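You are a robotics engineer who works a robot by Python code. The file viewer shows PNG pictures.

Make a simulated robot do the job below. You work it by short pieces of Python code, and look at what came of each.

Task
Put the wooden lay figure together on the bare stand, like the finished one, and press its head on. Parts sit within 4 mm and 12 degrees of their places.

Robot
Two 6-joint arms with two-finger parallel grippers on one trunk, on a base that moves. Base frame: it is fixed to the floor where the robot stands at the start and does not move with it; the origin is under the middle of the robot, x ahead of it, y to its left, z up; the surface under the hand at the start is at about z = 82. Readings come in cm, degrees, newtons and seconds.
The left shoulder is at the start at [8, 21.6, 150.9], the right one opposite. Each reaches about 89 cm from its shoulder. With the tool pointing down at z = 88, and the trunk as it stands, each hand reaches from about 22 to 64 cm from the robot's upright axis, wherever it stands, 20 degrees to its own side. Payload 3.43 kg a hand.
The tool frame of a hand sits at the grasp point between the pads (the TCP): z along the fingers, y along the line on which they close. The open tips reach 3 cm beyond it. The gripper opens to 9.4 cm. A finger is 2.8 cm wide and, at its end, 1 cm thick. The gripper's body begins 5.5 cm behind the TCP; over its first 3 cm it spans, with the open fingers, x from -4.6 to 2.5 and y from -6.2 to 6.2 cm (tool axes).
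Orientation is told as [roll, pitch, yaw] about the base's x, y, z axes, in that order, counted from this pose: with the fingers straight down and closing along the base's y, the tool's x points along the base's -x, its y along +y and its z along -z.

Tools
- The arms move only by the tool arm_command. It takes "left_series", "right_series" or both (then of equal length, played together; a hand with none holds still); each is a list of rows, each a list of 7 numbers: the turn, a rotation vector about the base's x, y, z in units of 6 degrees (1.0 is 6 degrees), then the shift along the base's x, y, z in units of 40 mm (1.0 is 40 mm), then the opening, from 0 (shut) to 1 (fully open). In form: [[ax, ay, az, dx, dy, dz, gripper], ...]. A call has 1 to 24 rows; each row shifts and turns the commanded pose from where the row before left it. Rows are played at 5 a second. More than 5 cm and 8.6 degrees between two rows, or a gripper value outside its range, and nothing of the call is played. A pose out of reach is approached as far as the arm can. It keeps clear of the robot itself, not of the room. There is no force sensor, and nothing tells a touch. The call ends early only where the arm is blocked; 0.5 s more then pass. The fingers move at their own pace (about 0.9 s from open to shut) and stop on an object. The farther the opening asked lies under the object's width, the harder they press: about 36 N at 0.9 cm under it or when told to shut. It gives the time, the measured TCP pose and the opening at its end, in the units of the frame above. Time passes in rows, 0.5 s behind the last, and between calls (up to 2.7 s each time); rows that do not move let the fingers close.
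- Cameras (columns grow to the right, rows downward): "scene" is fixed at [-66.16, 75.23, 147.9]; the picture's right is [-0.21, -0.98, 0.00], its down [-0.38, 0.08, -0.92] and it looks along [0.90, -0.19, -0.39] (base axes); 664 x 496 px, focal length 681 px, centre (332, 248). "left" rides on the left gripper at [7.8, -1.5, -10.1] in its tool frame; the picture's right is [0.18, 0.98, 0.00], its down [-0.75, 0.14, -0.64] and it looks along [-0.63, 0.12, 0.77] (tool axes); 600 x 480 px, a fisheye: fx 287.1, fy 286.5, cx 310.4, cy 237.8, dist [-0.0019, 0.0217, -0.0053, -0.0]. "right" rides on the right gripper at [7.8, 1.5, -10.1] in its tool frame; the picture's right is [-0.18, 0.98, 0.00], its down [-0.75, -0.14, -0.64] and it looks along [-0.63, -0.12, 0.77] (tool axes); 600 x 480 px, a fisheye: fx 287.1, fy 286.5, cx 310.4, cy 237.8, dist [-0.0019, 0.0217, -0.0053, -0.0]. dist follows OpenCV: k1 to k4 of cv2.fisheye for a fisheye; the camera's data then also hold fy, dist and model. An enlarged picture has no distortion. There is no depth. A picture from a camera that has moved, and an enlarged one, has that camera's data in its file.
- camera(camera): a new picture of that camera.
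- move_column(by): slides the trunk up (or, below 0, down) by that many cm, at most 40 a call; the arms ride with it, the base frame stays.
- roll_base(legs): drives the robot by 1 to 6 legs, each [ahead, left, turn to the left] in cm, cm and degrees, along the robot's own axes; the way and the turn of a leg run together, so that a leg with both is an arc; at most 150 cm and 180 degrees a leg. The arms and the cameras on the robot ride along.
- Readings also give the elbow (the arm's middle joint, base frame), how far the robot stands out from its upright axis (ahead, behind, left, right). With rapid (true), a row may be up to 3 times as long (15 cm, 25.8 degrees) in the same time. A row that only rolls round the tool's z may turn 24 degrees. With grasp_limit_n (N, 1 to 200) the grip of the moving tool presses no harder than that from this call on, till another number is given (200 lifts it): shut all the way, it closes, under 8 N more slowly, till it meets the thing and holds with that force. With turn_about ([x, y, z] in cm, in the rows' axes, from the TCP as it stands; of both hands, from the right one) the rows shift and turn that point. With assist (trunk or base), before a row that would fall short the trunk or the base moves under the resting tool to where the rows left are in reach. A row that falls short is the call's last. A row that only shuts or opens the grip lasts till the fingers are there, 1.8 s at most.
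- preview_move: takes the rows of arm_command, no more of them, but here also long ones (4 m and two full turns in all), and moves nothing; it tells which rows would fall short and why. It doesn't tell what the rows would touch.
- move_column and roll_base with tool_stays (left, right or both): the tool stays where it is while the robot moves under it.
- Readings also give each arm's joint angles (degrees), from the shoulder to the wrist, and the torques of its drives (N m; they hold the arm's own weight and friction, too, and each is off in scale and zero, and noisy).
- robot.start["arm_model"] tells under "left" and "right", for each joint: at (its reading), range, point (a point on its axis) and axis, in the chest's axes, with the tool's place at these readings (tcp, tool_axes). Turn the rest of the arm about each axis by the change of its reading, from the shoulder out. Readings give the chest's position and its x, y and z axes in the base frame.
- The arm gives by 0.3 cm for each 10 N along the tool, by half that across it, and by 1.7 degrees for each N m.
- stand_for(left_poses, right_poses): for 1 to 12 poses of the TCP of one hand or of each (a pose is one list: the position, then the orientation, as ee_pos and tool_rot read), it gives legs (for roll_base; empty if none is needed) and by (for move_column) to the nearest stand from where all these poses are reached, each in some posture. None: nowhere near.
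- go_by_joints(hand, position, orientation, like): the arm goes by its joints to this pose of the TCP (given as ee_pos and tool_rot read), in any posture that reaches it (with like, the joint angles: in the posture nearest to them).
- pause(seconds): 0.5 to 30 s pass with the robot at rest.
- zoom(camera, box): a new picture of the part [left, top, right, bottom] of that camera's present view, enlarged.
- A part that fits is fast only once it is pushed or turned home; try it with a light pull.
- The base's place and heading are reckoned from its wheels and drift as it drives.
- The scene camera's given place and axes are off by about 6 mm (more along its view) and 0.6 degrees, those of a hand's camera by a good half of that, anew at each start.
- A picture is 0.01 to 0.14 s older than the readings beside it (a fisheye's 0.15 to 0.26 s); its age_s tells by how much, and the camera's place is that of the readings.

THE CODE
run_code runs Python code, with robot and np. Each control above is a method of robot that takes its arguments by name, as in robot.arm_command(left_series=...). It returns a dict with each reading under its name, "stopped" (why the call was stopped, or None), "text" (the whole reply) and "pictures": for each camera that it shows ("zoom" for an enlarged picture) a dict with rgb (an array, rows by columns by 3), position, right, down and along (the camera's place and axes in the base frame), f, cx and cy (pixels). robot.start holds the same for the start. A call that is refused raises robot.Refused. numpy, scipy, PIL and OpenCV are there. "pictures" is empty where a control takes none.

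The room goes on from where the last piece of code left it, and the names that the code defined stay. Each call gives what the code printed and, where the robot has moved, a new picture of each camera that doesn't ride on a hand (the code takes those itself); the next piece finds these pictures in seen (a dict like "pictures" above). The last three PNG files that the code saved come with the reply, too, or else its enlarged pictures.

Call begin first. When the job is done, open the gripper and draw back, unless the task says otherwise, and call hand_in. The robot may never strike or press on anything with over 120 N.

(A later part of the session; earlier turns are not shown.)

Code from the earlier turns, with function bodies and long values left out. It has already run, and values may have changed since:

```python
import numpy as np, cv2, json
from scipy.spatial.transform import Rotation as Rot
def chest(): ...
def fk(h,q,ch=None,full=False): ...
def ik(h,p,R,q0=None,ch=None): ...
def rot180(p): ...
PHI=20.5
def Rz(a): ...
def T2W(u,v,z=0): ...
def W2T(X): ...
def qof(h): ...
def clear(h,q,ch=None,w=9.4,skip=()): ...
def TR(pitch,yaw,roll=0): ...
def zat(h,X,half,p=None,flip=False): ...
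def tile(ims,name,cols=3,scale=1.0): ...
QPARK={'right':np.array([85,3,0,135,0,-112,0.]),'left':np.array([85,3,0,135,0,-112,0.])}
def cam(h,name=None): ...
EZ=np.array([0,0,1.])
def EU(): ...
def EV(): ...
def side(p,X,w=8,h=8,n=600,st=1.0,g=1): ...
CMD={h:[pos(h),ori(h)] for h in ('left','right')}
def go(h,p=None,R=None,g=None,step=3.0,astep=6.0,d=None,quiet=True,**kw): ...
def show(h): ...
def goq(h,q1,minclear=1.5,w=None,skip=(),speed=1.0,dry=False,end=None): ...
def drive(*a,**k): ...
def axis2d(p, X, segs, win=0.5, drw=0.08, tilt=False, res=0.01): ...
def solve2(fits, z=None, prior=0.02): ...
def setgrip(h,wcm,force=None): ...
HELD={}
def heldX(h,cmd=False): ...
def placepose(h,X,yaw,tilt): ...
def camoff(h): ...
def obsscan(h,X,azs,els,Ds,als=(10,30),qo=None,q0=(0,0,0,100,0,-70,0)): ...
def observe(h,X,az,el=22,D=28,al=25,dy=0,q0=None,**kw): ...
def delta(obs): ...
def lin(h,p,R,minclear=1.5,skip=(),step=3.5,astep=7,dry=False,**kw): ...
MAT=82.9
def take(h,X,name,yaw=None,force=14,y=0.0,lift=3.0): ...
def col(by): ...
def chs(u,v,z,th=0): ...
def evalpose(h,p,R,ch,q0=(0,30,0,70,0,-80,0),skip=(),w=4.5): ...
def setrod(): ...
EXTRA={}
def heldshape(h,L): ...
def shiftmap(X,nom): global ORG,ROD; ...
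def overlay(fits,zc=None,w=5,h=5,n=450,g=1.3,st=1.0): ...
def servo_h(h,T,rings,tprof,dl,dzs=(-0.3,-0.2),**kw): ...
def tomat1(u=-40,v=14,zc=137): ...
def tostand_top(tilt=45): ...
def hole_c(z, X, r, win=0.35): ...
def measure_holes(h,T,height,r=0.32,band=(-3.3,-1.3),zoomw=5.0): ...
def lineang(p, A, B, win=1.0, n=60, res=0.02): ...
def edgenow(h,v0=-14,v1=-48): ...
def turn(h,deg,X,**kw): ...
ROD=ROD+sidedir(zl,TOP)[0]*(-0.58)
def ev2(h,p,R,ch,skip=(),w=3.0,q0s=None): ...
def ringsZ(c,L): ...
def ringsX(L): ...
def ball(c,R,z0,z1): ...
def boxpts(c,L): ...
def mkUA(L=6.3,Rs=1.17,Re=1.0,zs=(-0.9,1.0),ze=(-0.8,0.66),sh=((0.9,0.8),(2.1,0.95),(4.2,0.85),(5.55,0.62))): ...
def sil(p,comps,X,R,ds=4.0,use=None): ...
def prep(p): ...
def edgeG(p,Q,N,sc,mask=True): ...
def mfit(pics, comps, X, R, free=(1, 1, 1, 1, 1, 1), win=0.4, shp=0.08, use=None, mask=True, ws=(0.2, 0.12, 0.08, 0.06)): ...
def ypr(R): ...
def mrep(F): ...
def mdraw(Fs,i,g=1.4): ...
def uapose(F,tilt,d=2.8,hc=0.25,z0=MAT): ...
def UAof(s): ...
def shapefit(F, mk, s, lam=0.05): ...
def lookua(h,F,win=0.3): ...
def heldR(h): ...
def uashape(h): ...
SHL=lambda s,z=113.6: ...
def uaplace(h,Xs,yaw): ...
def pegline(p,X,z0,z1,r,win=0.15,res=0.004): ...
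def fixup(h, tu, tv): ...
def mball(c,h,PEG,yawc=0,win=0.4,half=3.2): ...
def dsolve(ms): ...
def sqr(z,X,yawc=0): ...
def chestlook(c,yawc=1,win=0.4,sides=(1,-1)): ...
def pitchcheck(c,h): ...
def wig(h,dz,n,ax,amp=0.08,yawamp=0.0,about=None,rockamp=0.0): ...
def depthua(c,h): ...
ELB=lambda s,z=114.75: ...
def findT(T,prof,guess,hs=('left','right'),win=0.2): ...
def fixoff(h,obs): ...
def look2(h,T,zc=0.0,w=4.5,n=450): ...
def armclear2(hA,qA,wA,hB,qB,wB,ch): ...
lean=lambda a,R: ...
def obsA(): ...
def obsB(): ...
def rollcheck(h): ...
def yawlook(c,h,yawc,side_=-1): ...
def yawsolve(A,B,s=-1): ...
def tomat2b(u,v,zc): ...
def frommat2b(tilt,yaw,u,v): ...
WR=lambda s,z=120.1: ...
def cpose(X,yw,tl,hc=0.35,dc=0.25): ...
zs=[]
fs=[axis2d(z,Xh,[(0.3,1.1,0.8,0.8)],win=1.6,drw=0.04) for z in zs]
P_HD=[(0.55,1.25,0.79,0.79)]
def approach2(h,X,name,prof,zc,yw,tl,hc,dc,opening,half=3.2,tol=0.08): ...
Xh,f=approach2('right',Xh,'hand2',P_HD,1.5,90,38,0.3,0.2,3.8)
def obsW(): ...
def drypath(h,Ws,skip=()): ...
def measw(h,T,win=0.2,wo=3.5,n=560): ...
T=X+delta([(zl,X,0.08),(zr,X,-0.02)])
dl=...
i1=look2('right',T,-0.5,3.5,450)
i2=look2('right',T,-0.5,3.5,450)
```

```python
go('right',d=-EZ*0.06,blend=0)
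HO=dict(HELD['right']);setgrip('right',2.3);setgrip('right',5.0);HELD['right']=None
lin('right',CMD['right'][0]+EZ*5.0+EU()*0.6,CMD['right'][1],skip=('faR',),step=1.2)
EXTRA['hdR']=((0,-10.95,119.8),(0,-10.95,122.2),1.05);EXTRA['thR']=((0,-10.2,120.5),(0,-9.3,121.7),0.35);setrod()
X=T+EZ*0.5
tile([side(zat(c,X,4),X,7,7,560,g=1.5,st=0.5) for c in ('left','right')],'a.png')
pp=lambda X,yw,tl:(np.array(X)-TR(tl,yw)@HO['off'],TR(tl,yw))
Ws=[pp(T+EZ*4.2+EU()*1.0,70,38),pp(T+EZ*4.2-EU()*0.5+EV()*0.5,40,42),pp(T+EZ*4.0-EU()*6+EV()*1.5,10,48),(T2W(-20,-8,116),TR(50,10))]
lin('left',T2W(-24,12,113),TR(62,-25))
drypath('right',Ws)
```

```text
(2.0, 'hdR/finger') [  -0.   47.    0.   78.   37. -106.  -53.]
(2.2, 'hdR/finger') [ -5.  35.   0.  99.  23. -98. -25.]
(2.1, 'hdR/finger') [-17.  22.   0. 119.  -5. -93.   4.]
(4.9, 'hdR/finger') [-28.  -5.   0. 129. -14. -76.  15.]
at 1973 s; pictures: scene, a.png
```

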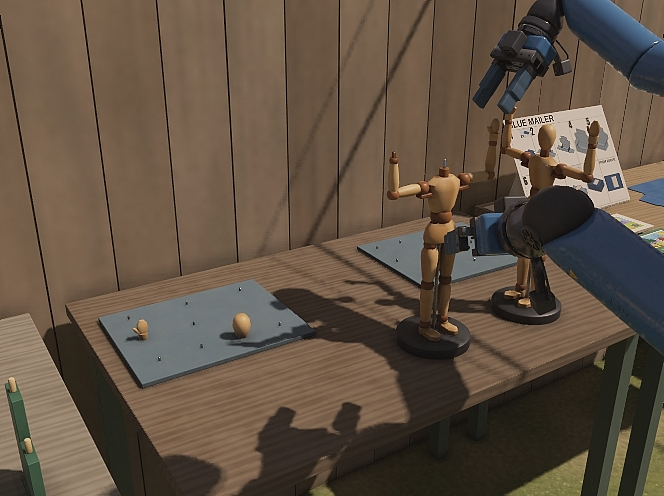

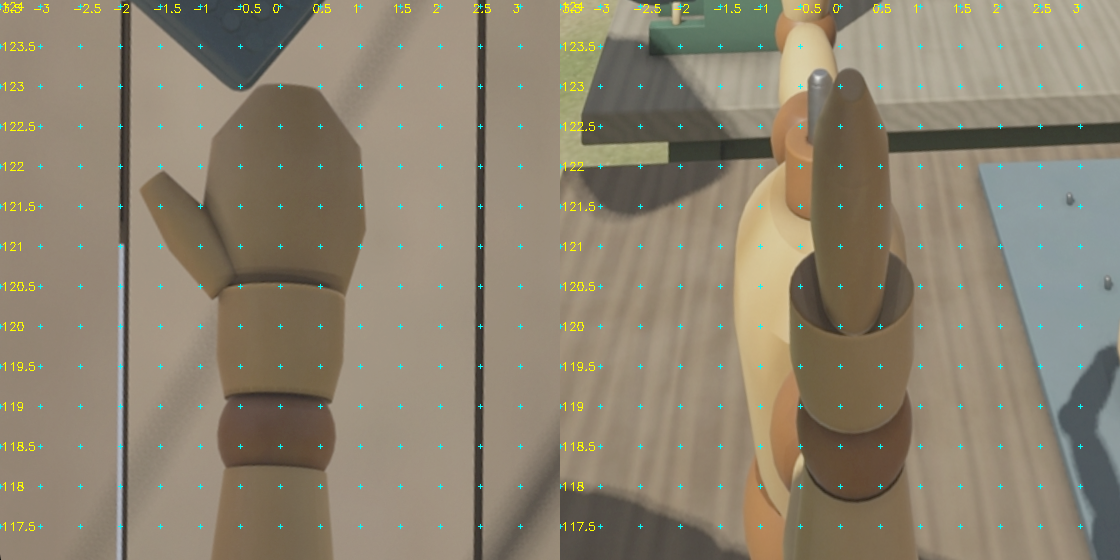

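```python
for W in Ws: lin('right',*W,step=2.5,astep=5)
lin('left',T2W(-24,24,112),TR(50,-15))
lin('right',T2W(-34,-10,108),TR(40,40))
goq('right',[-5,-32,0,143,10,-75,-35]);show('right')
drive(-62,14)
lin('left',T2W(-16,34,110),TR(35,0))
print(evalpose('left',*cpose(T2W(27.3,47.1,MAT),90,45),chs(-39,14,131),q0=(-4,45,0,41,-45,-90,96),skip=('hand1','table')))
print(clear('right',qof('right'),chs(-39,14,131)),clear('left',qof('left'),chs(-39,14,131)))
```

```text
right T [-34.65 -18.25 109.52] rpy [-14.3, -35.1, 44.7] w 5.02 j [-5.4, -32.1, 0.0, 143.1, 9.8, -74.8, -34.5]
drive [[7.0, 16.5, 0.0]] (14.7, 'figh1/finger')
base at [-61.92  14.46 150.66] 20.315973016559152
([-4, 42, 0, 44, -45, -90, 96], (6.4, 'head/cam'))
(0.7, 'legR/finger') (4.6, 'table/finger')
at 1992 s; pictures: scene
```

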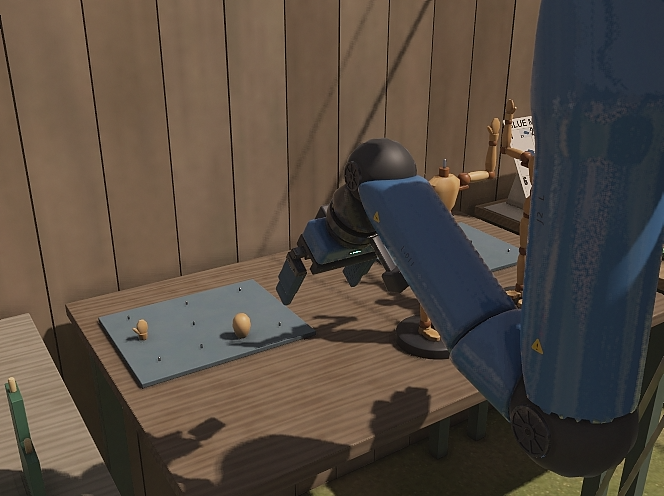

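```python
ch=chs(-39,14,131);ql,e=ik('left',*cpose(T2W(27.3,47.1,MAT),90,45),(-4,45,0,41,-45,-90,96),ch)
for q in ([60,-32,0,143,0,-90,0],[80,-30,0,143,0,-90,0],[90,-20,0,140,0,-100,0],[-40,-32,0,143,0,-90,0],[-5,-45,0,146,0,-90,0],[30,-45,0,146,0,-90,0],[50,-45,0,146,0,-80,0]):
    q=np.array(q,float);p,R=fk('right',q,ch)
    print(q,W2T(p),min(clear('right',q,chs(-39,14,z),w=5) for z in (131,140,150)),min(clear('right',q,chs(u,14,150),w=5) for u in (-60,-52,-45)),armclear2('left',ql,4,'right',q,5,ch),goq('right',q,dry=True))
```

```text
[ 60. -32.   0. 143.   0. -90.   0.] [-19.9  -26.83  87.12] (0.3, 'figh1/body') (5.8, 'figh1/body') (25.5, 'upper/upper') (14.7, 'figh1/body')
[ 80. -30.   0. 143.   0. -90.   0.] [-26.89 -30.97  87.92] (6.6, 'table/finger') (13.5, 'figh1/body') (24.0, 'upper/upper') (14.0, 'figarms/finger')
[  90.  -20.    0.  140.    0. -100.    0.] [-31.02 -35.01  89.11] (10.9, 'table/finger') (17.9, 'figh1/body') (27.1, 'upper/upper') (12.9, 'figh1/finger')
[-40. -32.   0. 143.   0. -90.   0.] [-13.97   6.74  87.12] (1.2, 'table/finger') (12.2, 'chestB/body') (20.3, 'upper/body') (17.7, 'arm:body/elbow')
[ -5. -45.   0. 146.   0. -90.   0.] [-18.29  -6.45  85.09] (-0.5, 'table/finger') (11.9, 'figarms/body') (30.1, 'upper/upper') (19.5, 'figh1/body')
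[ 30. -45.   0. 146.   0. -90.   0.] [-19.95 -13.96  85.09] (-0.2, 'table/finger') (11.2, 'figh1/body') (27.8, 'upper/upper') (17.9, 'figh1/body')
[ 50. -45.   0. 146.   0. -80.   0.] [-20.6  -19.99  86.07] (0.7, 'table/finger') (8.2, 'figh1/body') (24.2, 'upper/upper') (15.5, 'arm:upper/upper')
at 1992 s; pictures: none, as the robot has not moved
```

```python
QSIDE=[90,-20,0,140,0,-100,0]
goq('right',QSIDE)
drive(-39,14)
lin('left',T2W(20,42,112),TR(35,10));col(131-chest()[0][2])
Xh=T2W(27.3,47.1,MAT);zs=[]
for yw,tl in ((20,45),(55,45),(90,45)):
    R=TR(tl,yw);p=Xh+EZ*4.5-R[:,2]*6;print(lin('left',p,R,dry=True));lin('left',p,R);zs.append(zat('left',Xh+EZ*2,4.0))
fs=[axis2d(z,Xh,P_HD,win=1.6,drw=0.04) for z in zs];Xh=solve2(fs);print(W2T(Xh),[(round(f['dc'],2),round(f['dr'],2),round(f['s'],2)) for f in fs])
tile([side(z,Xh+EZ*2,5.5,5.5,600,g=1.4,st=0.5) for z in zs],'a.png')
```

```text
STOPPED None ["right hand out of reach, approached as far as the arm can: row 5 (row 5: the arm would meet the robot's body; short by 2.2 cm and 6.0 degrees)"]
Traceback (most recent call last):
  File "code239", line 2, in <module>
    goq('right',QSIDE)
    ~~~^^^^^^^^^^^^^^^
  File "code38", line 48, in goq
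    r=play(h,rows)
  File "code38", line 14, in play
    print('STOPPED',r['stopped'],short); wait(0.5); resync(h); raise RuntimeError('move fell short')
                                                               ^^^^^^^^^^^^^^^^^^^^^^^^^^^^^^^^^^^^^
RuntimeError: move fell short
at 1994 s; pictures: scene
```

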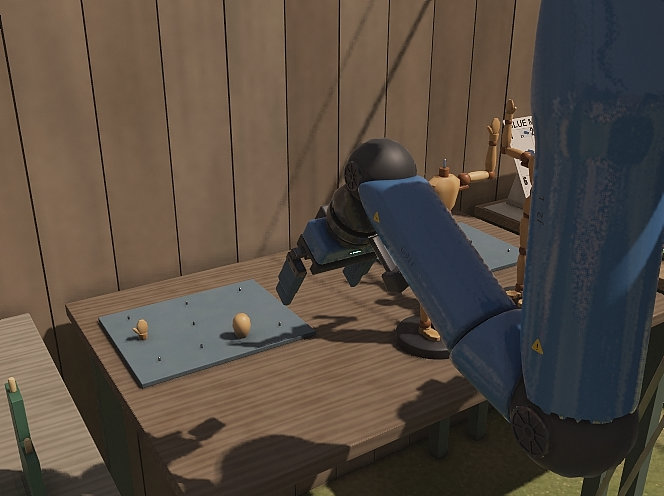

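```python
show('right');q=qof('right')
q1=np.array([q[0],-5,0,138,0,-100,0]);print(goq('right',q1,dry=True),clear('right',QPARK['right'],chs(-39,14,131),w=5),min(clear('right',QPARK['right'],chs(u,14,150),w=5) for u in (-60,-52,-45,-39)))
for j0 in (40,50,60,75,88): print(j0,clear('right',np.array([j0,0,0,138,0,-100,0]),w=5))
```

```text
right T [-27.94 -12.78 109.11] rpy [-9.1, -32.3, 12.9] w 5.02 j [16.9, -30.5, 0.0, 143.1, 7.5, -79.9, -26.6]
(2.8, 'figh1/finger') (11.9, 'table/upper') (10.5, 'figh1/elbow')
40 (8.3, 'figh1/body')
50 (14.3, 'figh1/body')
60 (20.4, 'figh1/body')
75 (29.4, 'figh1/body')
88 (33.7, 'figh1/elbow')
at 1994 s; pictures: none, as the robot has not moved
```

```python
drive(-71,14)
print(goq('right',q1,dry=True));goq('right',q1);print(goq('right',QPARK['right'],dry=True));goq('right',QPARK['right'])
drive(-39,14)
lin('left',T2W(20,42,112),TR(35,10));col(131-chest()[0][2])
Xh=T2W(27.3,47.1,MAT);zs=[]
for yw,tl in ((20,45),(55,45),(90,45)):
    R=TR(tl,yw);p=Xh+EZ*4.5-R[:,2]*6;print(lin('left',p,R,dry=True));lin('left',p,R);zs.append(zat('left',Xh+EZ*2,4.0))
fs=[axis2d(z,Xh,P_HD,win=1.6,drw=0.04) for z in zs];Xh=solve2(fs);print(W2T(Xh),[(round(f['dc'],2),round(f['dr'],2),round(f['s'],2)) for f in fs])
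tile([side(z,Xh+EZ*2,5.5,5.5,600,g=1.4,st=0.5) for z in zs],'a.png')
```

```text
drive [[-9.0, -0.2, 0.0]] (12.3, 'figarms/finger')
base at [-71.63  14.13 150.49] 20.29249024821806
(12.0, 'figh1/finger')
(11.0, 'figh1/finger')
drive [[31.9, 0.2, 0.0]] (10.4, 'figh1/elbow')
base at [-39.02  14.12 150.57] 20.212691778489432
chest z 131.33
((4.8, 'hand1/finger'), array([  7.63,  10.45,   0.  , 103.97,  -9.46, -70.38,  12.22]))
((3.1, 'head/cam'), array([ -4.25,  20.62,   0.  ,  89.44, -37.74, -84.59,  54.42]))
((3.4, 'head/cam'), array([ -6.76,  40.9 ,   0.  ,  55.38, -45.34, -99.41,  90.52]))
[27.58 46.72 82.9 ] [(0.42, 0.0, 0.24), (0.5, 0.01, 0.28), (0.21, 0.02, 0.26)]
at 2017 s; pictures: scene, a.png
```

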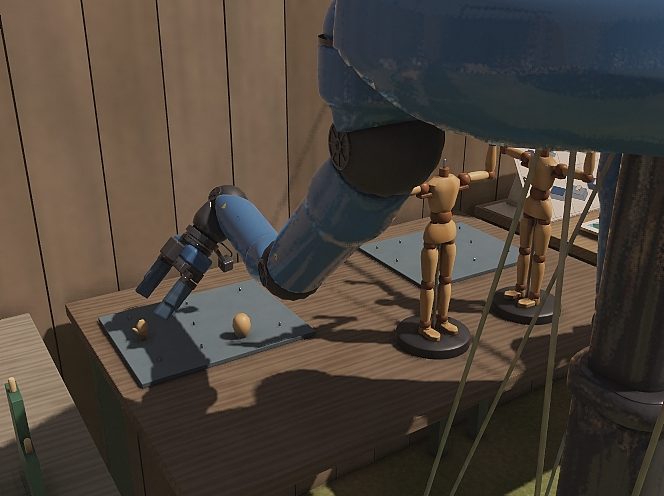

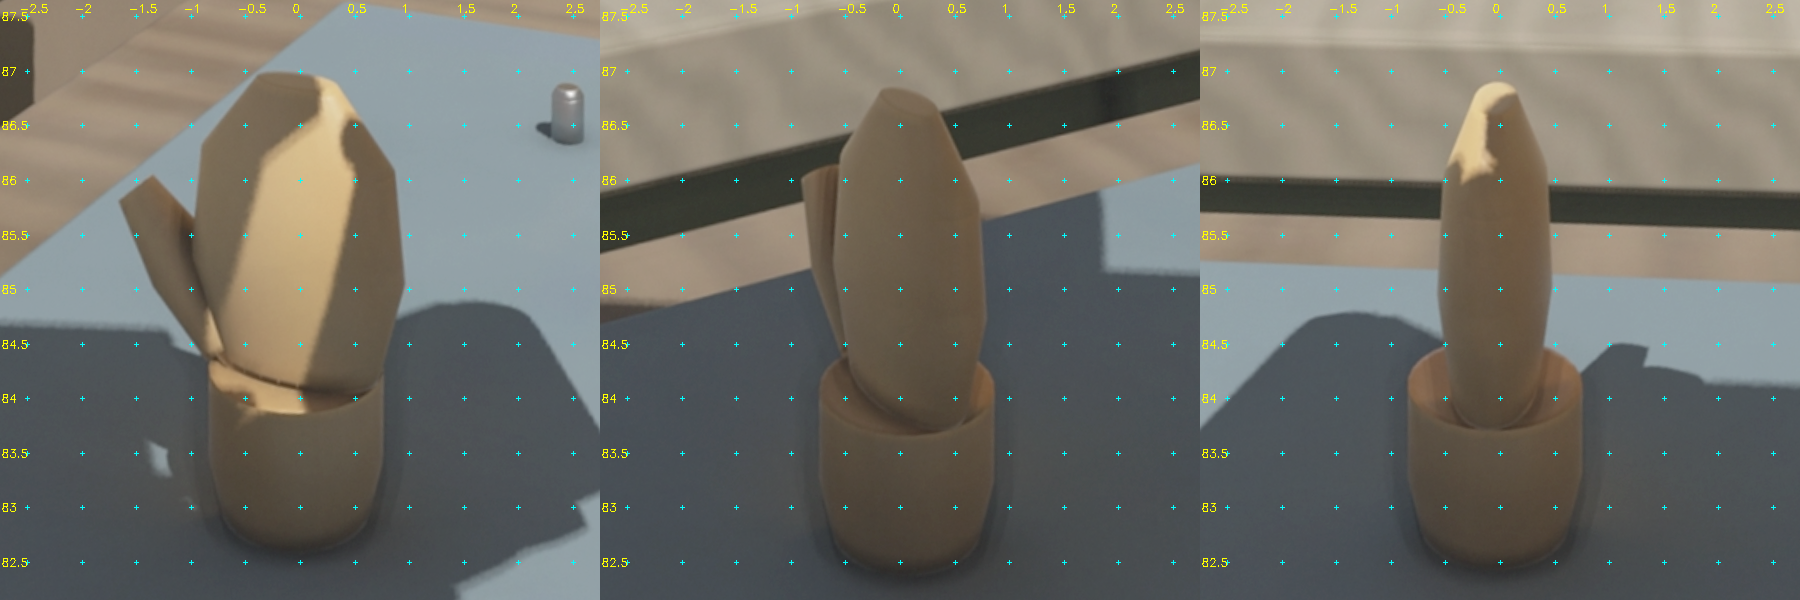

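```python
shiftmap(Xh,(27.3,47.1))
Xh,f=approach2('left',Xh,'hand1',P_HD,1.5,90,45,0.3,0.2,3.8)
tile([overlay([f],MAT+1.8,6,6,600,g=1.6,st=0.5)],'a.png');show('left')
```

```text
map shifted [ 0.28 -0.38  0.  ]
y 0.253 s 0.27 dr 0.01
y 0.127 s 0.27 dr 0.0
y 0.117 s 0.27 dr 0.0
y -0.126 s 0.23 dr -0.01
y -0.01 s 0.22 dr -0.01
z error 0.1
left T [27.29 45.76 86.41] rpy [-0.5, -45.0, 90.5] w 3.77 j [-4.3, 41.8, 0.0, 44.4, -44.8, -90.5, 96.3]
at 2027 s; pictures: scene, a.png
```

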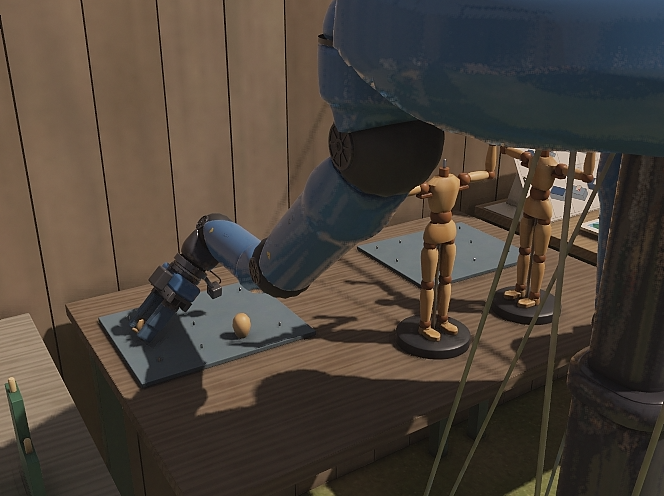

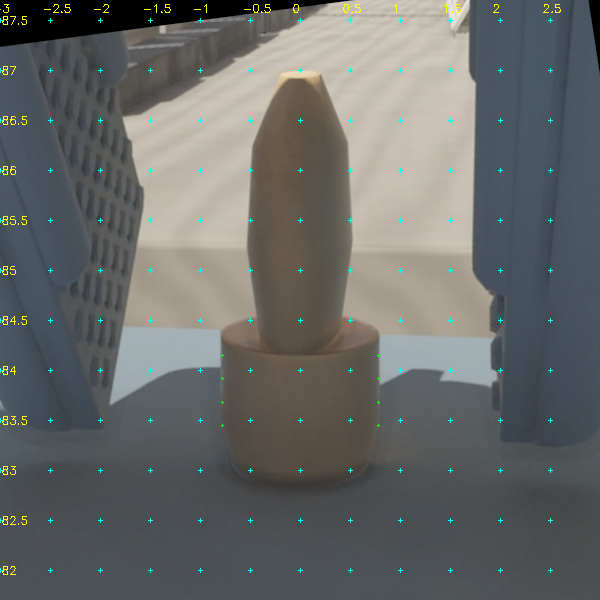

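```python
take('left',Xh,'hand1',yaw=90,force=16,lift=5)
heldshape('left',[(0.7,0.9),(2.4,1.1)])
X=heldX('left');z=zat('left',X+EZ*1.8,3.2)
tile([side(z,X+EZ*1.8,6,6,600,g=1.6,st=0.5)],'a.png')
lin('left',T2W(25,44,96),TR(45,45));lin('left',T2W(20,42,96),TR(45,0))
col(150.6-chest()[0][2])
drive(-72,14)
goq('right',[20,-5,0,138,0,-100,0]);goq('right',[-5,-28,0,138,10,-78,-30])
drive(-64,9)
T=WR(1)
lin('left',T2W(-2,28,118),TR(45,-45))
obsscan('right',T+EZ*0.8,(0,10,45),(-13,),(26,29),(30,),q0=(-43,0,0,110,-40,-50,40),qo=ik('left',*cpose(WR(1,119.1),-90,45),(-3,38,0,82,48,-109,-66))[0])
```

```text
width 1.53
width 1.53 off [1.51 0.02 3.41]
chest z 150.26
drive [[-32.9, -0.6, 0.0]] (10.5, 'figh1/elbow')
base at [-73.43  14.42 150.36] 20.225425382485877
drive [[9.1, -5.3, 0.0]] (15.7, 'figh1/body')
base at [-63.91   8.96 150.16] 20.40850909784201
0 -13 26 30 [-45.  -3.   0. 121. -49. -62.  44.] (6.3, 'arm:body/elbow')
0 -13 29 30 [-48.  -6.   0. 123. -52. -64.  48.] (6.5, 'arm:body/elbow')
10 -13 26 30 [-35.  -8.   0. 126. -31. -52.  29.] (8.6, 'arm:finger/body')
10 -13 29 30 [-38. -12.   0. 129. -35. -51.  32.] (10.3, 'arm:body/elbow')
45 -13 26 30 [  1.  -0.   0. 118.  50. -64. -45.] (2.8, 'rod/finger')
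45 -13 29 30 [  5.  -4.   0. 121.  54. -66. -49.] (4.9, 'chestB/finger')
at 2056 s; pictures: scene, a.png
```

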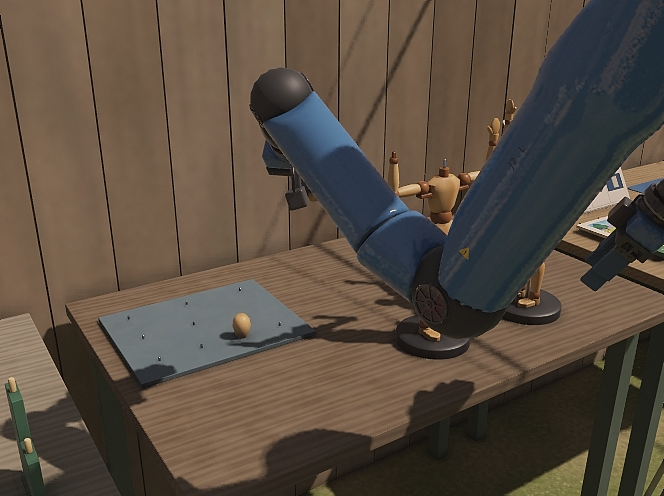

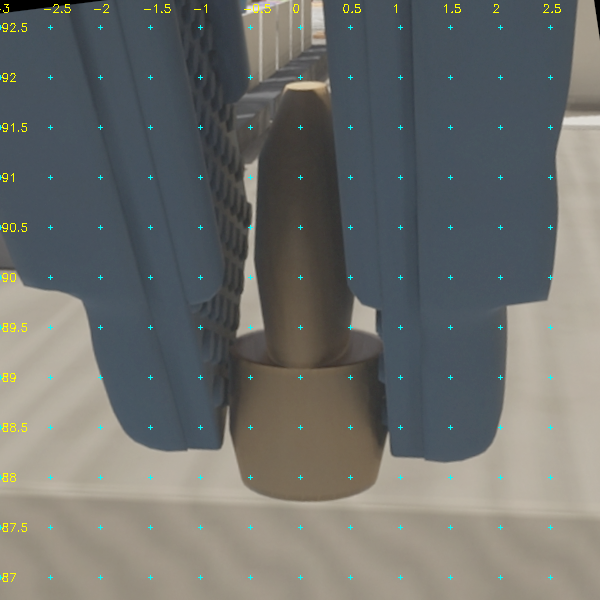

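```python
setgrip('right',9.4)
def obsW(): observe('right',T+EZ*0.8,8,-13,26,30,q0=(-37,-7,0,125,-35,-54,32))
obsW()
p,R=placepose('left',T+EZ*2.3+EV()*3.5,-90,45);print(lin('left',p,R,dry=True));lin('left',p,R)
zo=zat('right',T,5);zw=zat('left',T,5)
tile([side(zo,T,8,8,600,g=1.4),side(zw,T,8,8,600,g=1.4)],'a.png')
```

```text
((3.4, 'faL/held'), array([  -0.13,   42.24,    0.  ,   81.3 ,   50.1 , -112.86,  -64.78]))
at 2063 s; pictures: scene, a.png
```

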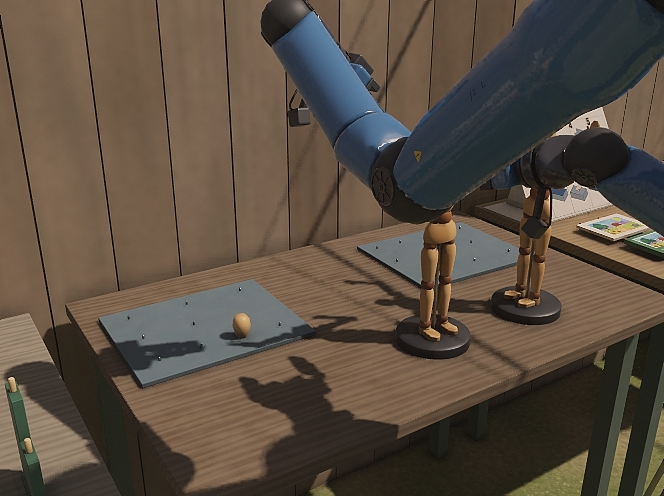

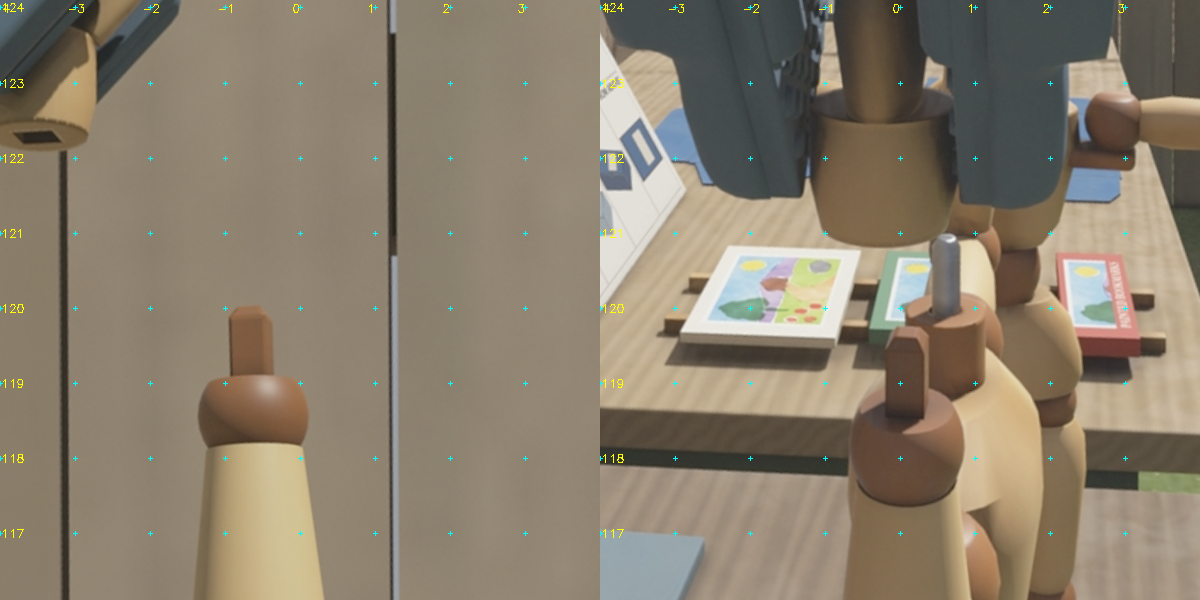

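```python
T=T+delta([(zo,T,-0.66),(zw,T,0.10)]);T[2]=119.98;shiftmap(T,(-0.45,11.15))
R=Rot.from_rotvec(np.radians(-1.3)*EU()).as_matrix()@TR(45,-90);p=T+EZ*1.2-R@HELD['left']['off']
lin('left',p,R,skip=('faL',),step=1.0,blend=0)
X=heldX('left')
zo=zat('right',X+EZ*0.8,3.8);zw=zat('left',X+EZ*0.8,4)
tile([side(zo,X+EZ*0.8,5,7,770,g=1.5,st=0.5),side(zw,X+EZ*0.8,5,7,770,g=1.5,st=0.5)],'a.png');print(W2T(X),W2T(T))
```

```text
map shifted [-0.11  0.59  0.  ]
[ -0.5   11.2  121.02] [ -0.45  11.15 119.98]
at 2065 s; pictures: scene, a.png
```

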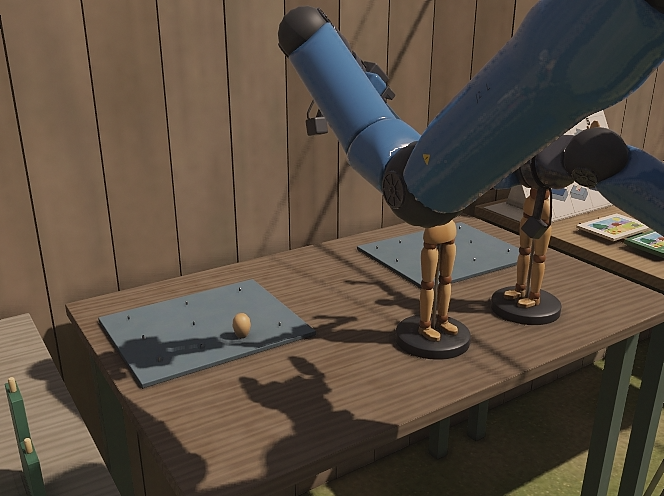

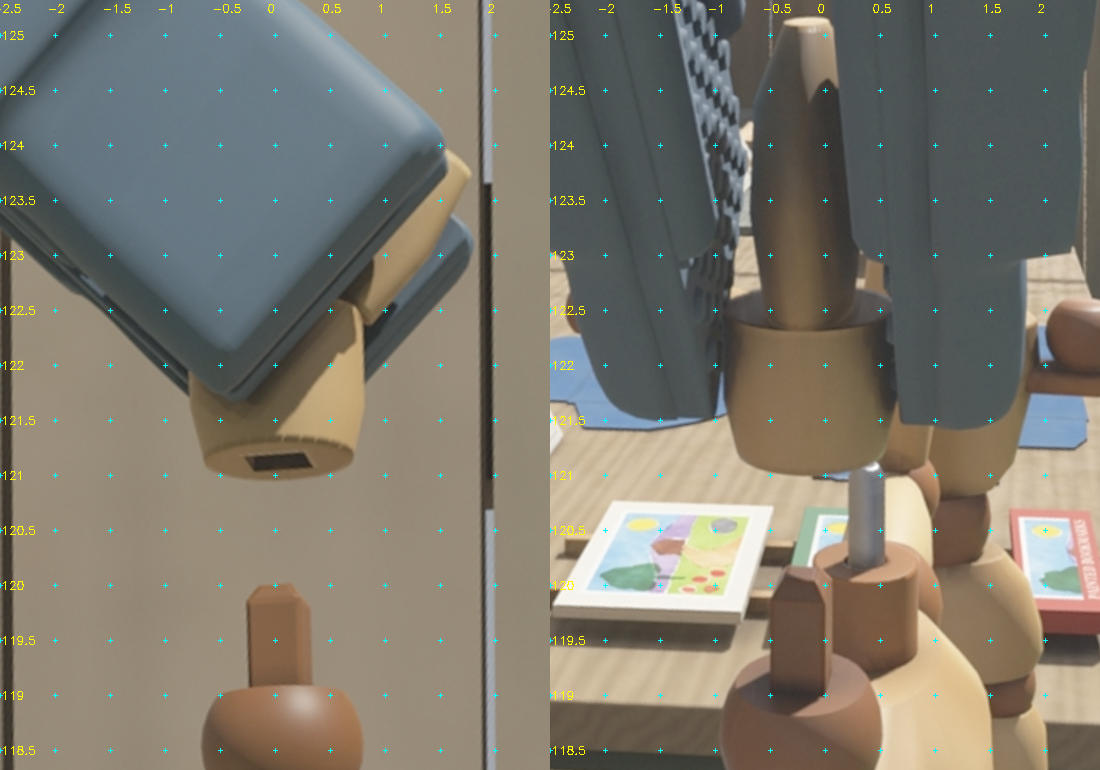

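```python
fixoff('left',[(zo,X,0.04),(zw,X,-0.15)]);HELD['left']['off']=HELD['left']['off']+CMD['left'][1].T@EZ*0.1
dl=delta([(zo,X,0.01),(zw,X,0.07)]);T=X+delta([(zo,X,0.03),(zw,X,-0.22)]);T[2]=119.98
go('left',d=-dl*0.8-EZ*0.6,step=0.2,blend=0)
dl,i1=measw('left',T)
go('left',d=-dl*0.7-EZ*0.3,step=0.15,blend=0)
dl,i2=measw('left',T);tile(i1+i2,'a.png',cols=2)
```

```text
right part 0.01 (s 0.27 dr 0.00) peg 0.02 (s 0.30) diff -0.01
left part 0.09 (s 0.26 dr -0.01) peg 0.17 (s 0.25) diff -0.08
delta uv [0.08 0.03] read-cmd [-0.06  0.14 -0.09] gap 0.61
right part -0.08 (s 0.24 dr 0.01) peg 0.02 (s 0.30) diff -0.10
left part 0.07 (s 0.17 dr 0.01) peg 0.11 (s 0.23) diff -0.04
delta uv [0.03 0.11] read-cmd [ 0.06  0.22 -0.07] gap 0.33
at 2068 s; pictures: scene, a.png
```

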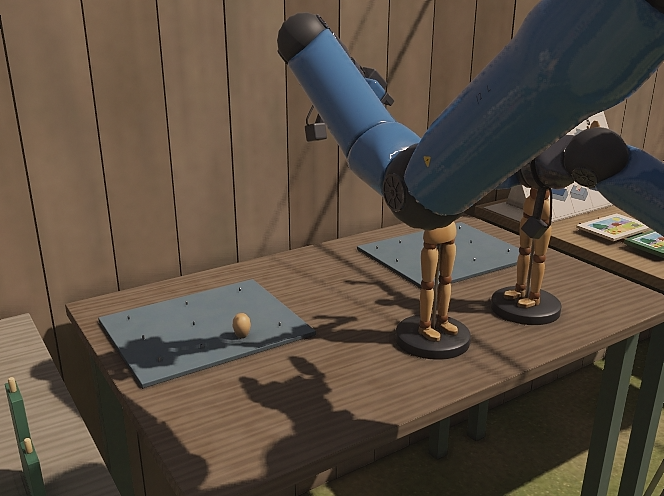

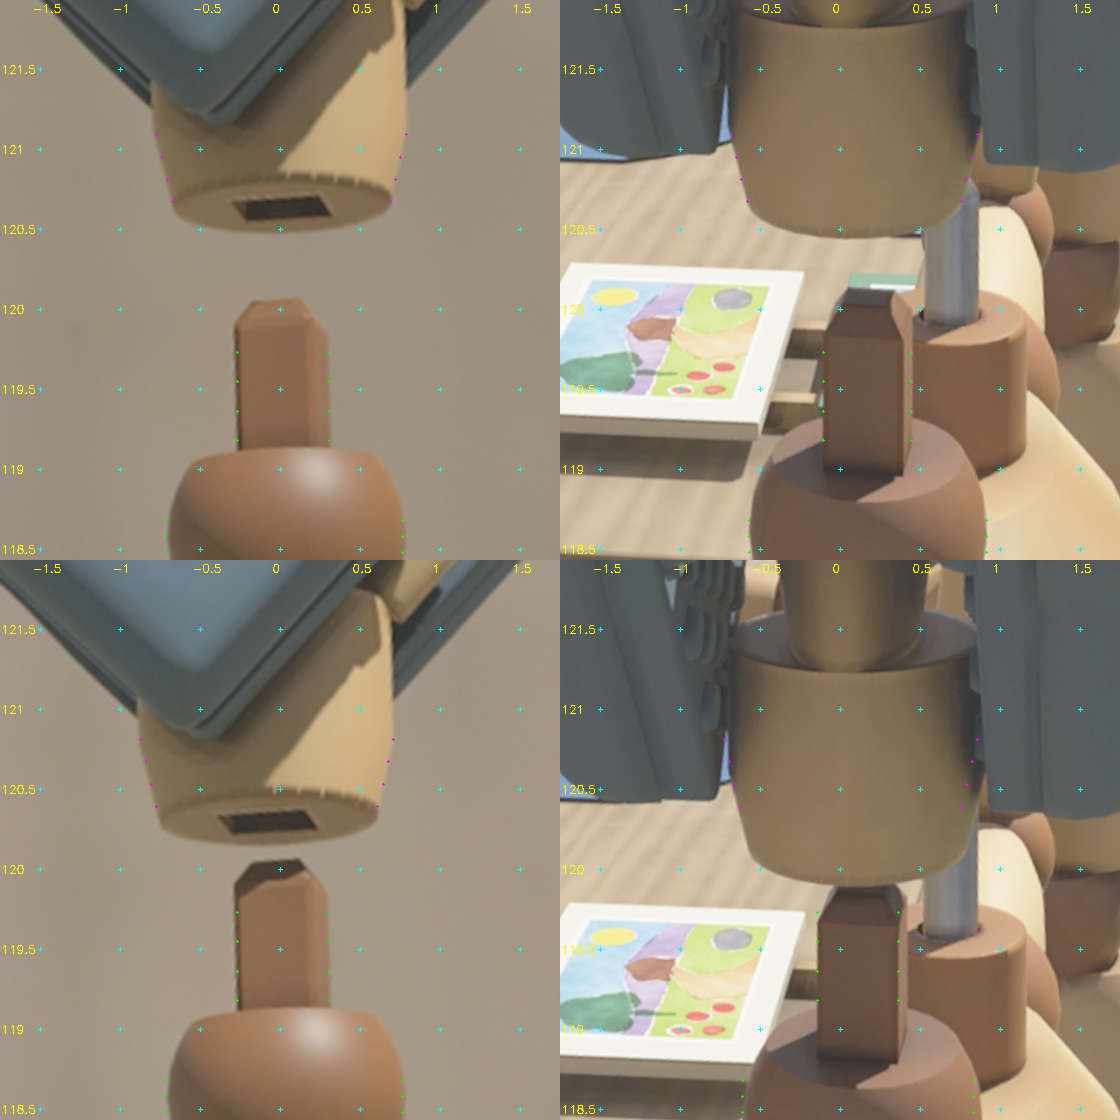

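```python
for k in range(4):
    go('left',d=-dl*0.6-EZ*(0.12 if k==0 else 0),blend=0);dl,i1=measw('left',T)
    if np.abs(Rz(-PHI)@dl).max()<0.065: break
else: raise RuntimeError('not aligned')
go('left',d=-dl*0.4-EZ*0.25,step=0.13,blend=0)
wig('left',-0.2,8,EV(),0.05,yawamp=1.5);i2=look2('left',T,-0.5,3.5,560)
tile(i1+i2,'a.png',cols=2)
```

```text
right part -0.02 (s 0.26 dr 0.00) peg 0.01 (s 0.29) diff -0.03
left part 0.06 (s 0.27 dr 0.00) peg 0.06 (s 0.25) diff -0.00
delta uv [-0.    0.03] read-cmd [ 0.16  0.22 -0.03] gap 0.25
held [ -0.19  11.15 119.74] read-cmd [ 0.13  0.09 -0.07]
at 2073 s; pictures: scene, a.png
```

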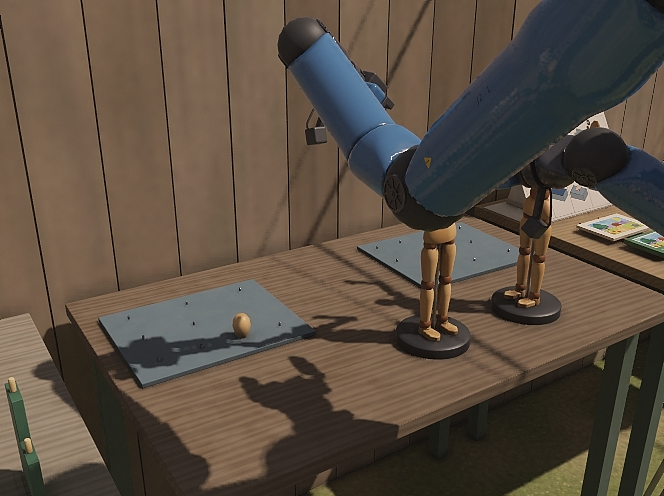

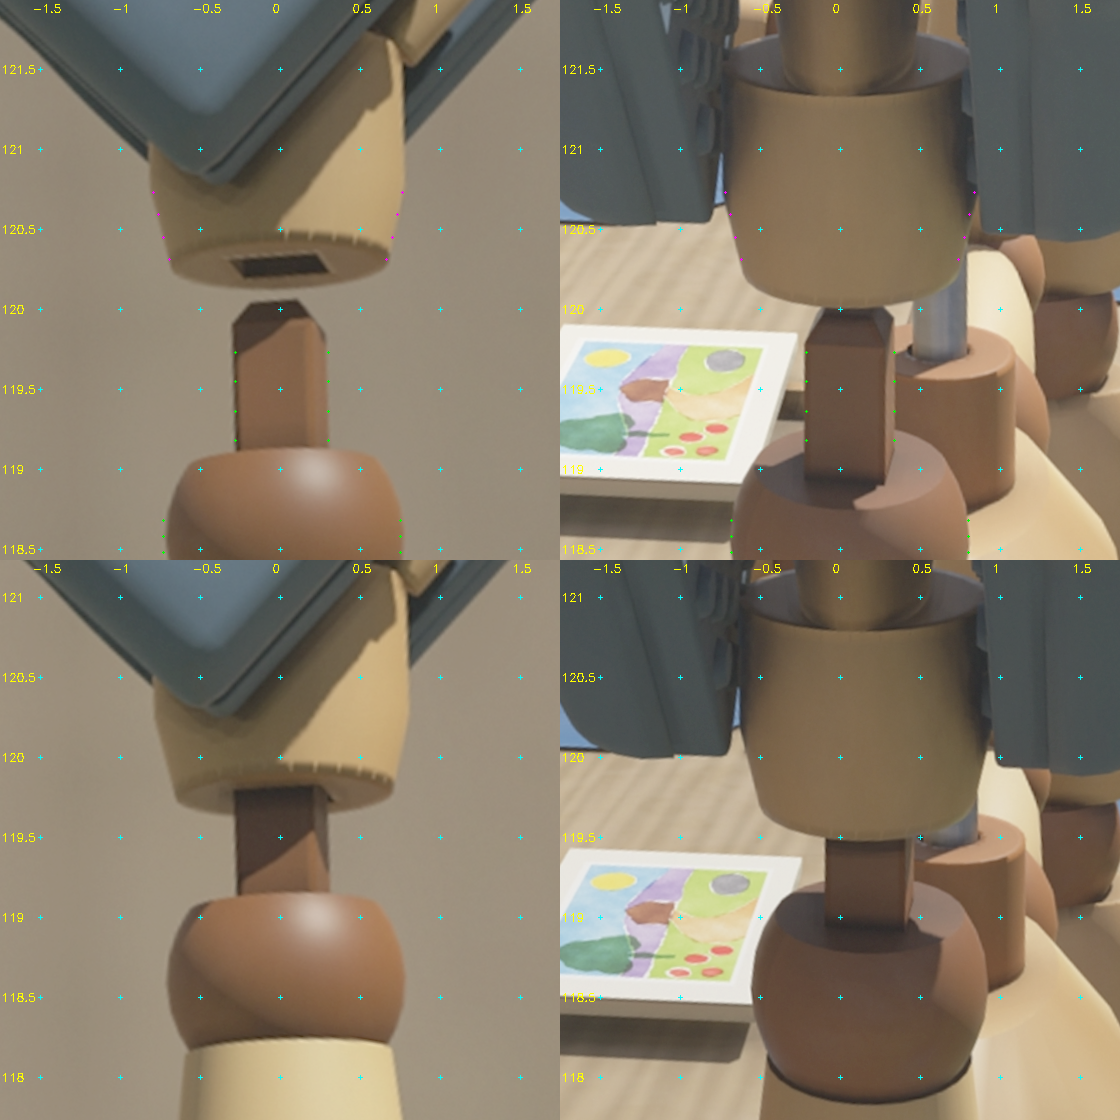

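```python
wig('left',-0.35,8,EV(),0.05,yawamp=1.0);i1=look2('left',T,-0.5,3.5,450)
wig('left',-0.29,8,EV(),0.05,yawamp=1.0);i2=look2('left',T,-0.5,3.5,450)
tile(i1+i2,'a.png',cols=2)
```

```text
held [ -0.34  11.23 119.37] read-cmd [-0.02  0.18 -0.09]
held [ -0.26  11.25 119.05] read-cmd [ 0.06  0.19 -0.12]
at 2078 s; pictures: scene, a.png
```

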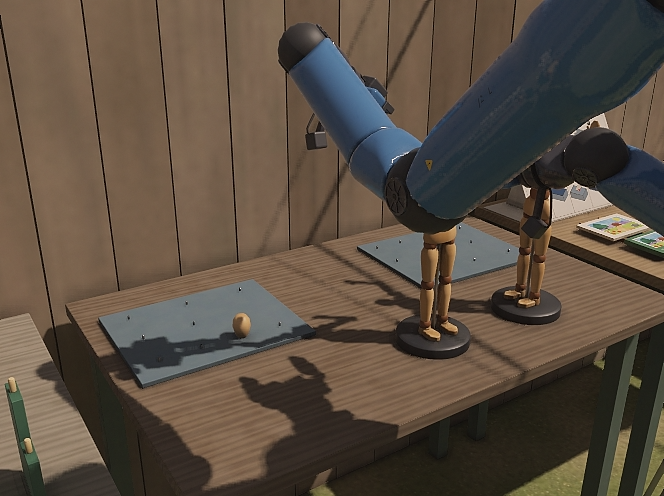

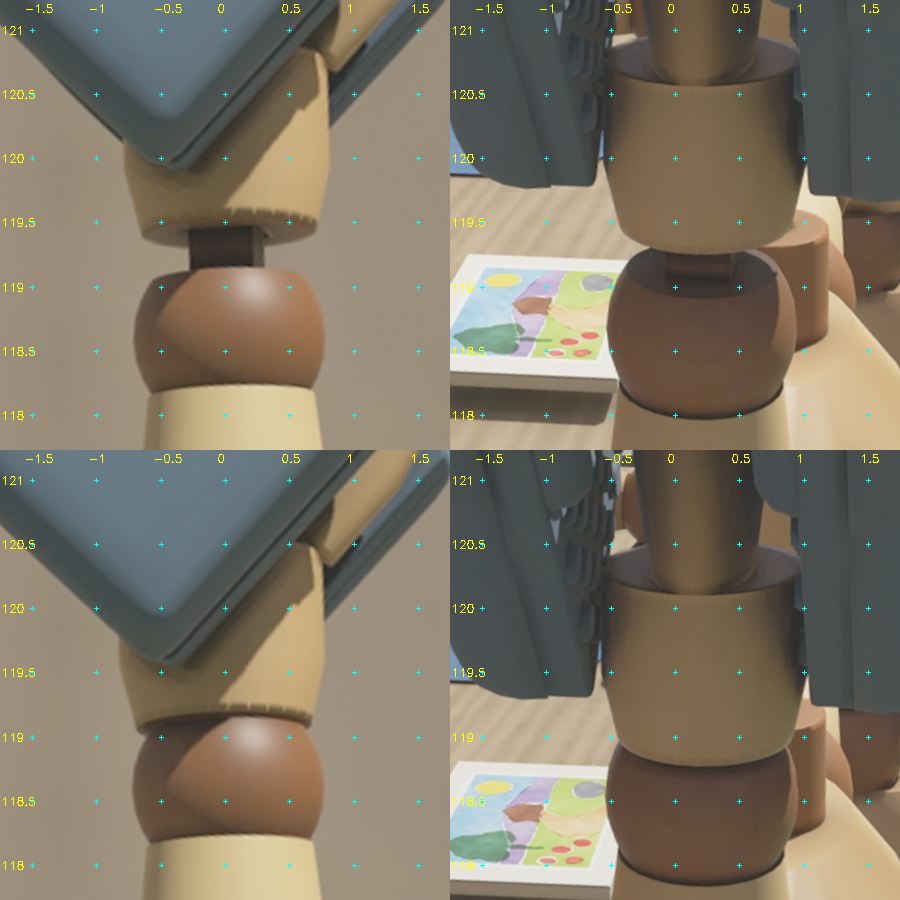

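```python
setgrip('left',2.3);setgrip('left',5.0);HELD['left']=None
go('left',d=EV()*5+EZ*1.5,step=1.2)
EXTRA['hdL']=((0,11.05,119.8),(0,11.05,122.2),1.05);EXTRA['thL']=((0,10.3,120.5),(0,9.4,121.7),0.35);setrod()
X=T+EZ*0.5
tile([side(zat(c,X,4),X,7,7,560,g=1.5,st=0.5) for c in ('right','left')],'a.png')
lin('left',T2W(-2,28,118),TR(45,-50))
C=ROD*[1,1,0]+EZ*108
obsscan('right',C,(0,5,10),(-5,5),(30,34),(25,),q0=(-37,-17,0,125,-35,-54,32))
```

```text
0 -5 30 25 [-33. -22.   0. 120. -48. -43.  51.] (12.7, 'chestA/finger')
0 -5 34 25 [-39. -27.   0. 123. -55. -46.  60.] (15.9, 'figh1/finger')
0 5 30 25 [-30. -17.   0. 129. -30. -59.  33.] (12.2, 'chestB/finger')
0 5 34 25 [-36. -23.   0. 133. -35. -61.  39.] (15.3, 'figh1/finger')
5 -5 30 25 [-25. -24.   0. 122. -34. -34.  37.] (12.8, 'chestA/finger')
5 -5 34 25 [-29. -30.   0. 125. -43. -34.  46.] (14.2, 'figh1/finger')
5 5 30 25 [-23. -19.   0. 130. -19. -54.  21.] (12.3, 'chestB/finger')
5 5 34 25 [-27. -26.   0. 135. -23. -54.  26.] (13.5, 'figarms/finger')
10 -5 30 25 [-16. -25.   0. 122. -11. -28.  12.] (11.8, 'figarms/finger')
10 -5 34 25 [-17. -32.   0. 126. -16. -25.  17.] (12.4, 'figarms/finger')
10 5 30 25 [-15. -20.   0. 131.  -6. -51.   6.] (11.4, 'figh1/finger')
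10 5 34 25 [-16. -27.   0. 136.  -7. -49.   8.] (11.8, 'figh1/finger')
at 2085 s; pictures: scene, a.png
```

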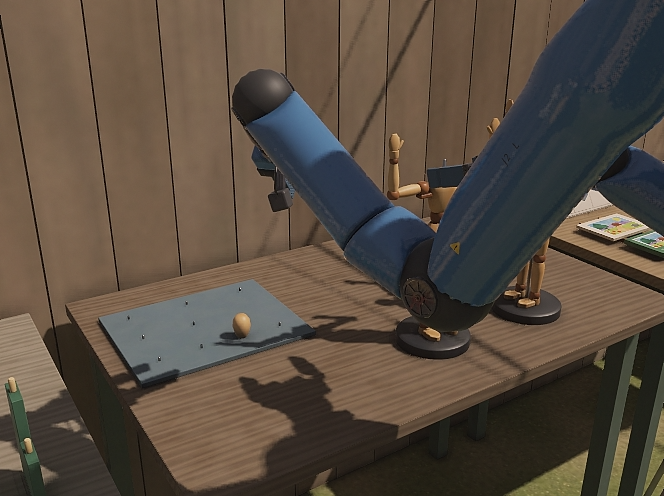

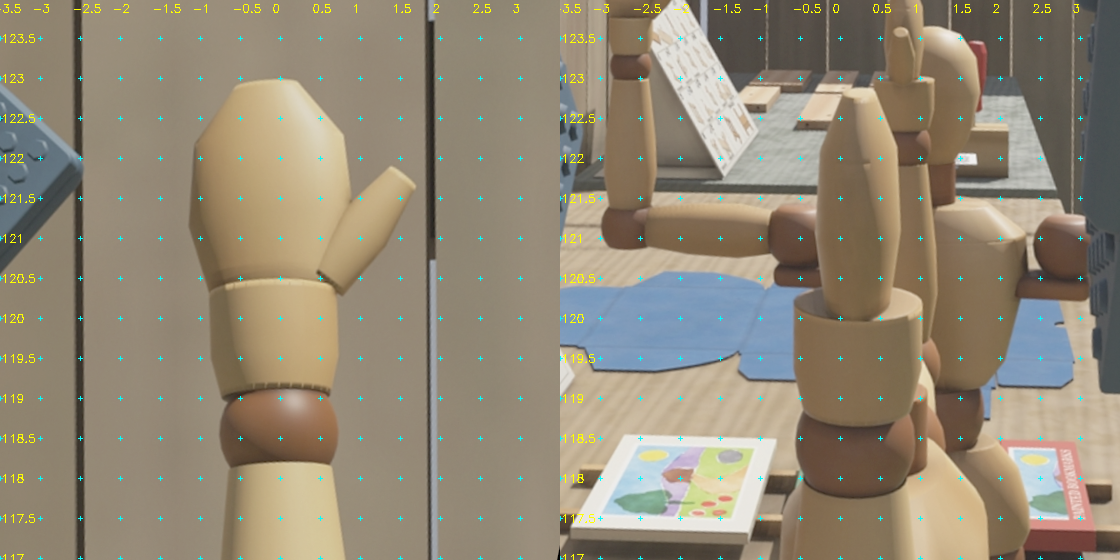

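```python
lin('right',T2W(-22,-6,110),TR(55,15))
def sideview(du=-4.5,D=38,zc=119,tl=45):
    R=TR(tl,-88);C=ROD*[1,1,0]+EU()*du+EV()*D+EZ*zc;return C-R@camoff('left'),R
p,R=sideview();print(lin('left',p,R,dry=True));lin('left',p,R)
def armline(c='left',win=0.6,draw=True):
    z=zat(c,ROD*[1,1,0]+EZ*116.5,9);B=ROD*[1,1,0];out={};ims=[]
    items={'wL':(B+EV()*11.1+EZ*118.55,[(-0.2,0.2,0.73,0.73),(-1.6,-0.6,0.78,0.66)]),'eL':(B+EV()*10.9+EZ*112.8,[(-0.2,0.2,1.0,1.0)]),
           'wR':(B-EV()*11.1+EZ*118.55,[(-0.2,0.2,0.73,0.73),(-1.6,-0.6,0.78,0.66)]),'rod':(B+EZ*117.15,[(-2.4,-1.55,0.83,0.83),(-1.1,-0.3,0.29,0.29)])}
    for k,(X,prof) in items.items():
        f=axis2d(z,X,prof,win=win,drw=0.03);Y=X+f['e']*f['dc'];C=z['position'];t=((X-C)@EV())/((Y-C)@EV());out[k]=W2T(C+(Y-C)*t)[0]
        ims.append(overlay([f],X[2]-0.5,4,4,300,g=1.4,st=0.5));print(k,'u %.2f s %.2f dr %.2f'%(out[k],f['s'],f['dr']))
    print('arms yaw %.2f  L %.2f R %.2f'%(np.degrees((out['wR']-out['wL'])/22.2),np.degrees((out['rod']-out['wL'])/11.1),np.degrees((out['wR']-out['rod'])/11.1)))
    return z,ims,out
z,ims,out=armline();print(edgenow('left'),edgenow('left',5,-40))
tile(ims,'a.png',cols=4);tile([rot180(z),rot180(cam('left'))],'b.png')
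```

```text
((10.8, 'faL/finger'), array([  11.02,   33.27,    0.  ,   81.47,   49.52, -113.32,  -77.66]))
wL u -0.47 s 0.32 dr 0.00
eL u -0.43 s 0.30 dr 0.02
wR u -0.31 s 0.19 dr 0.01
rod u -0.34 s 0.13 dr 0.01
arms yaw 0.42  L 0.68 R 0.15
((0.23, 0.2, 1.0), (-0.0, 0.0, 0.62)) ((0.22, 0.15, 0.98), (0.07, 0.05, 0.62))
at 2089 s; pictures: scene, a.png, b.png
```

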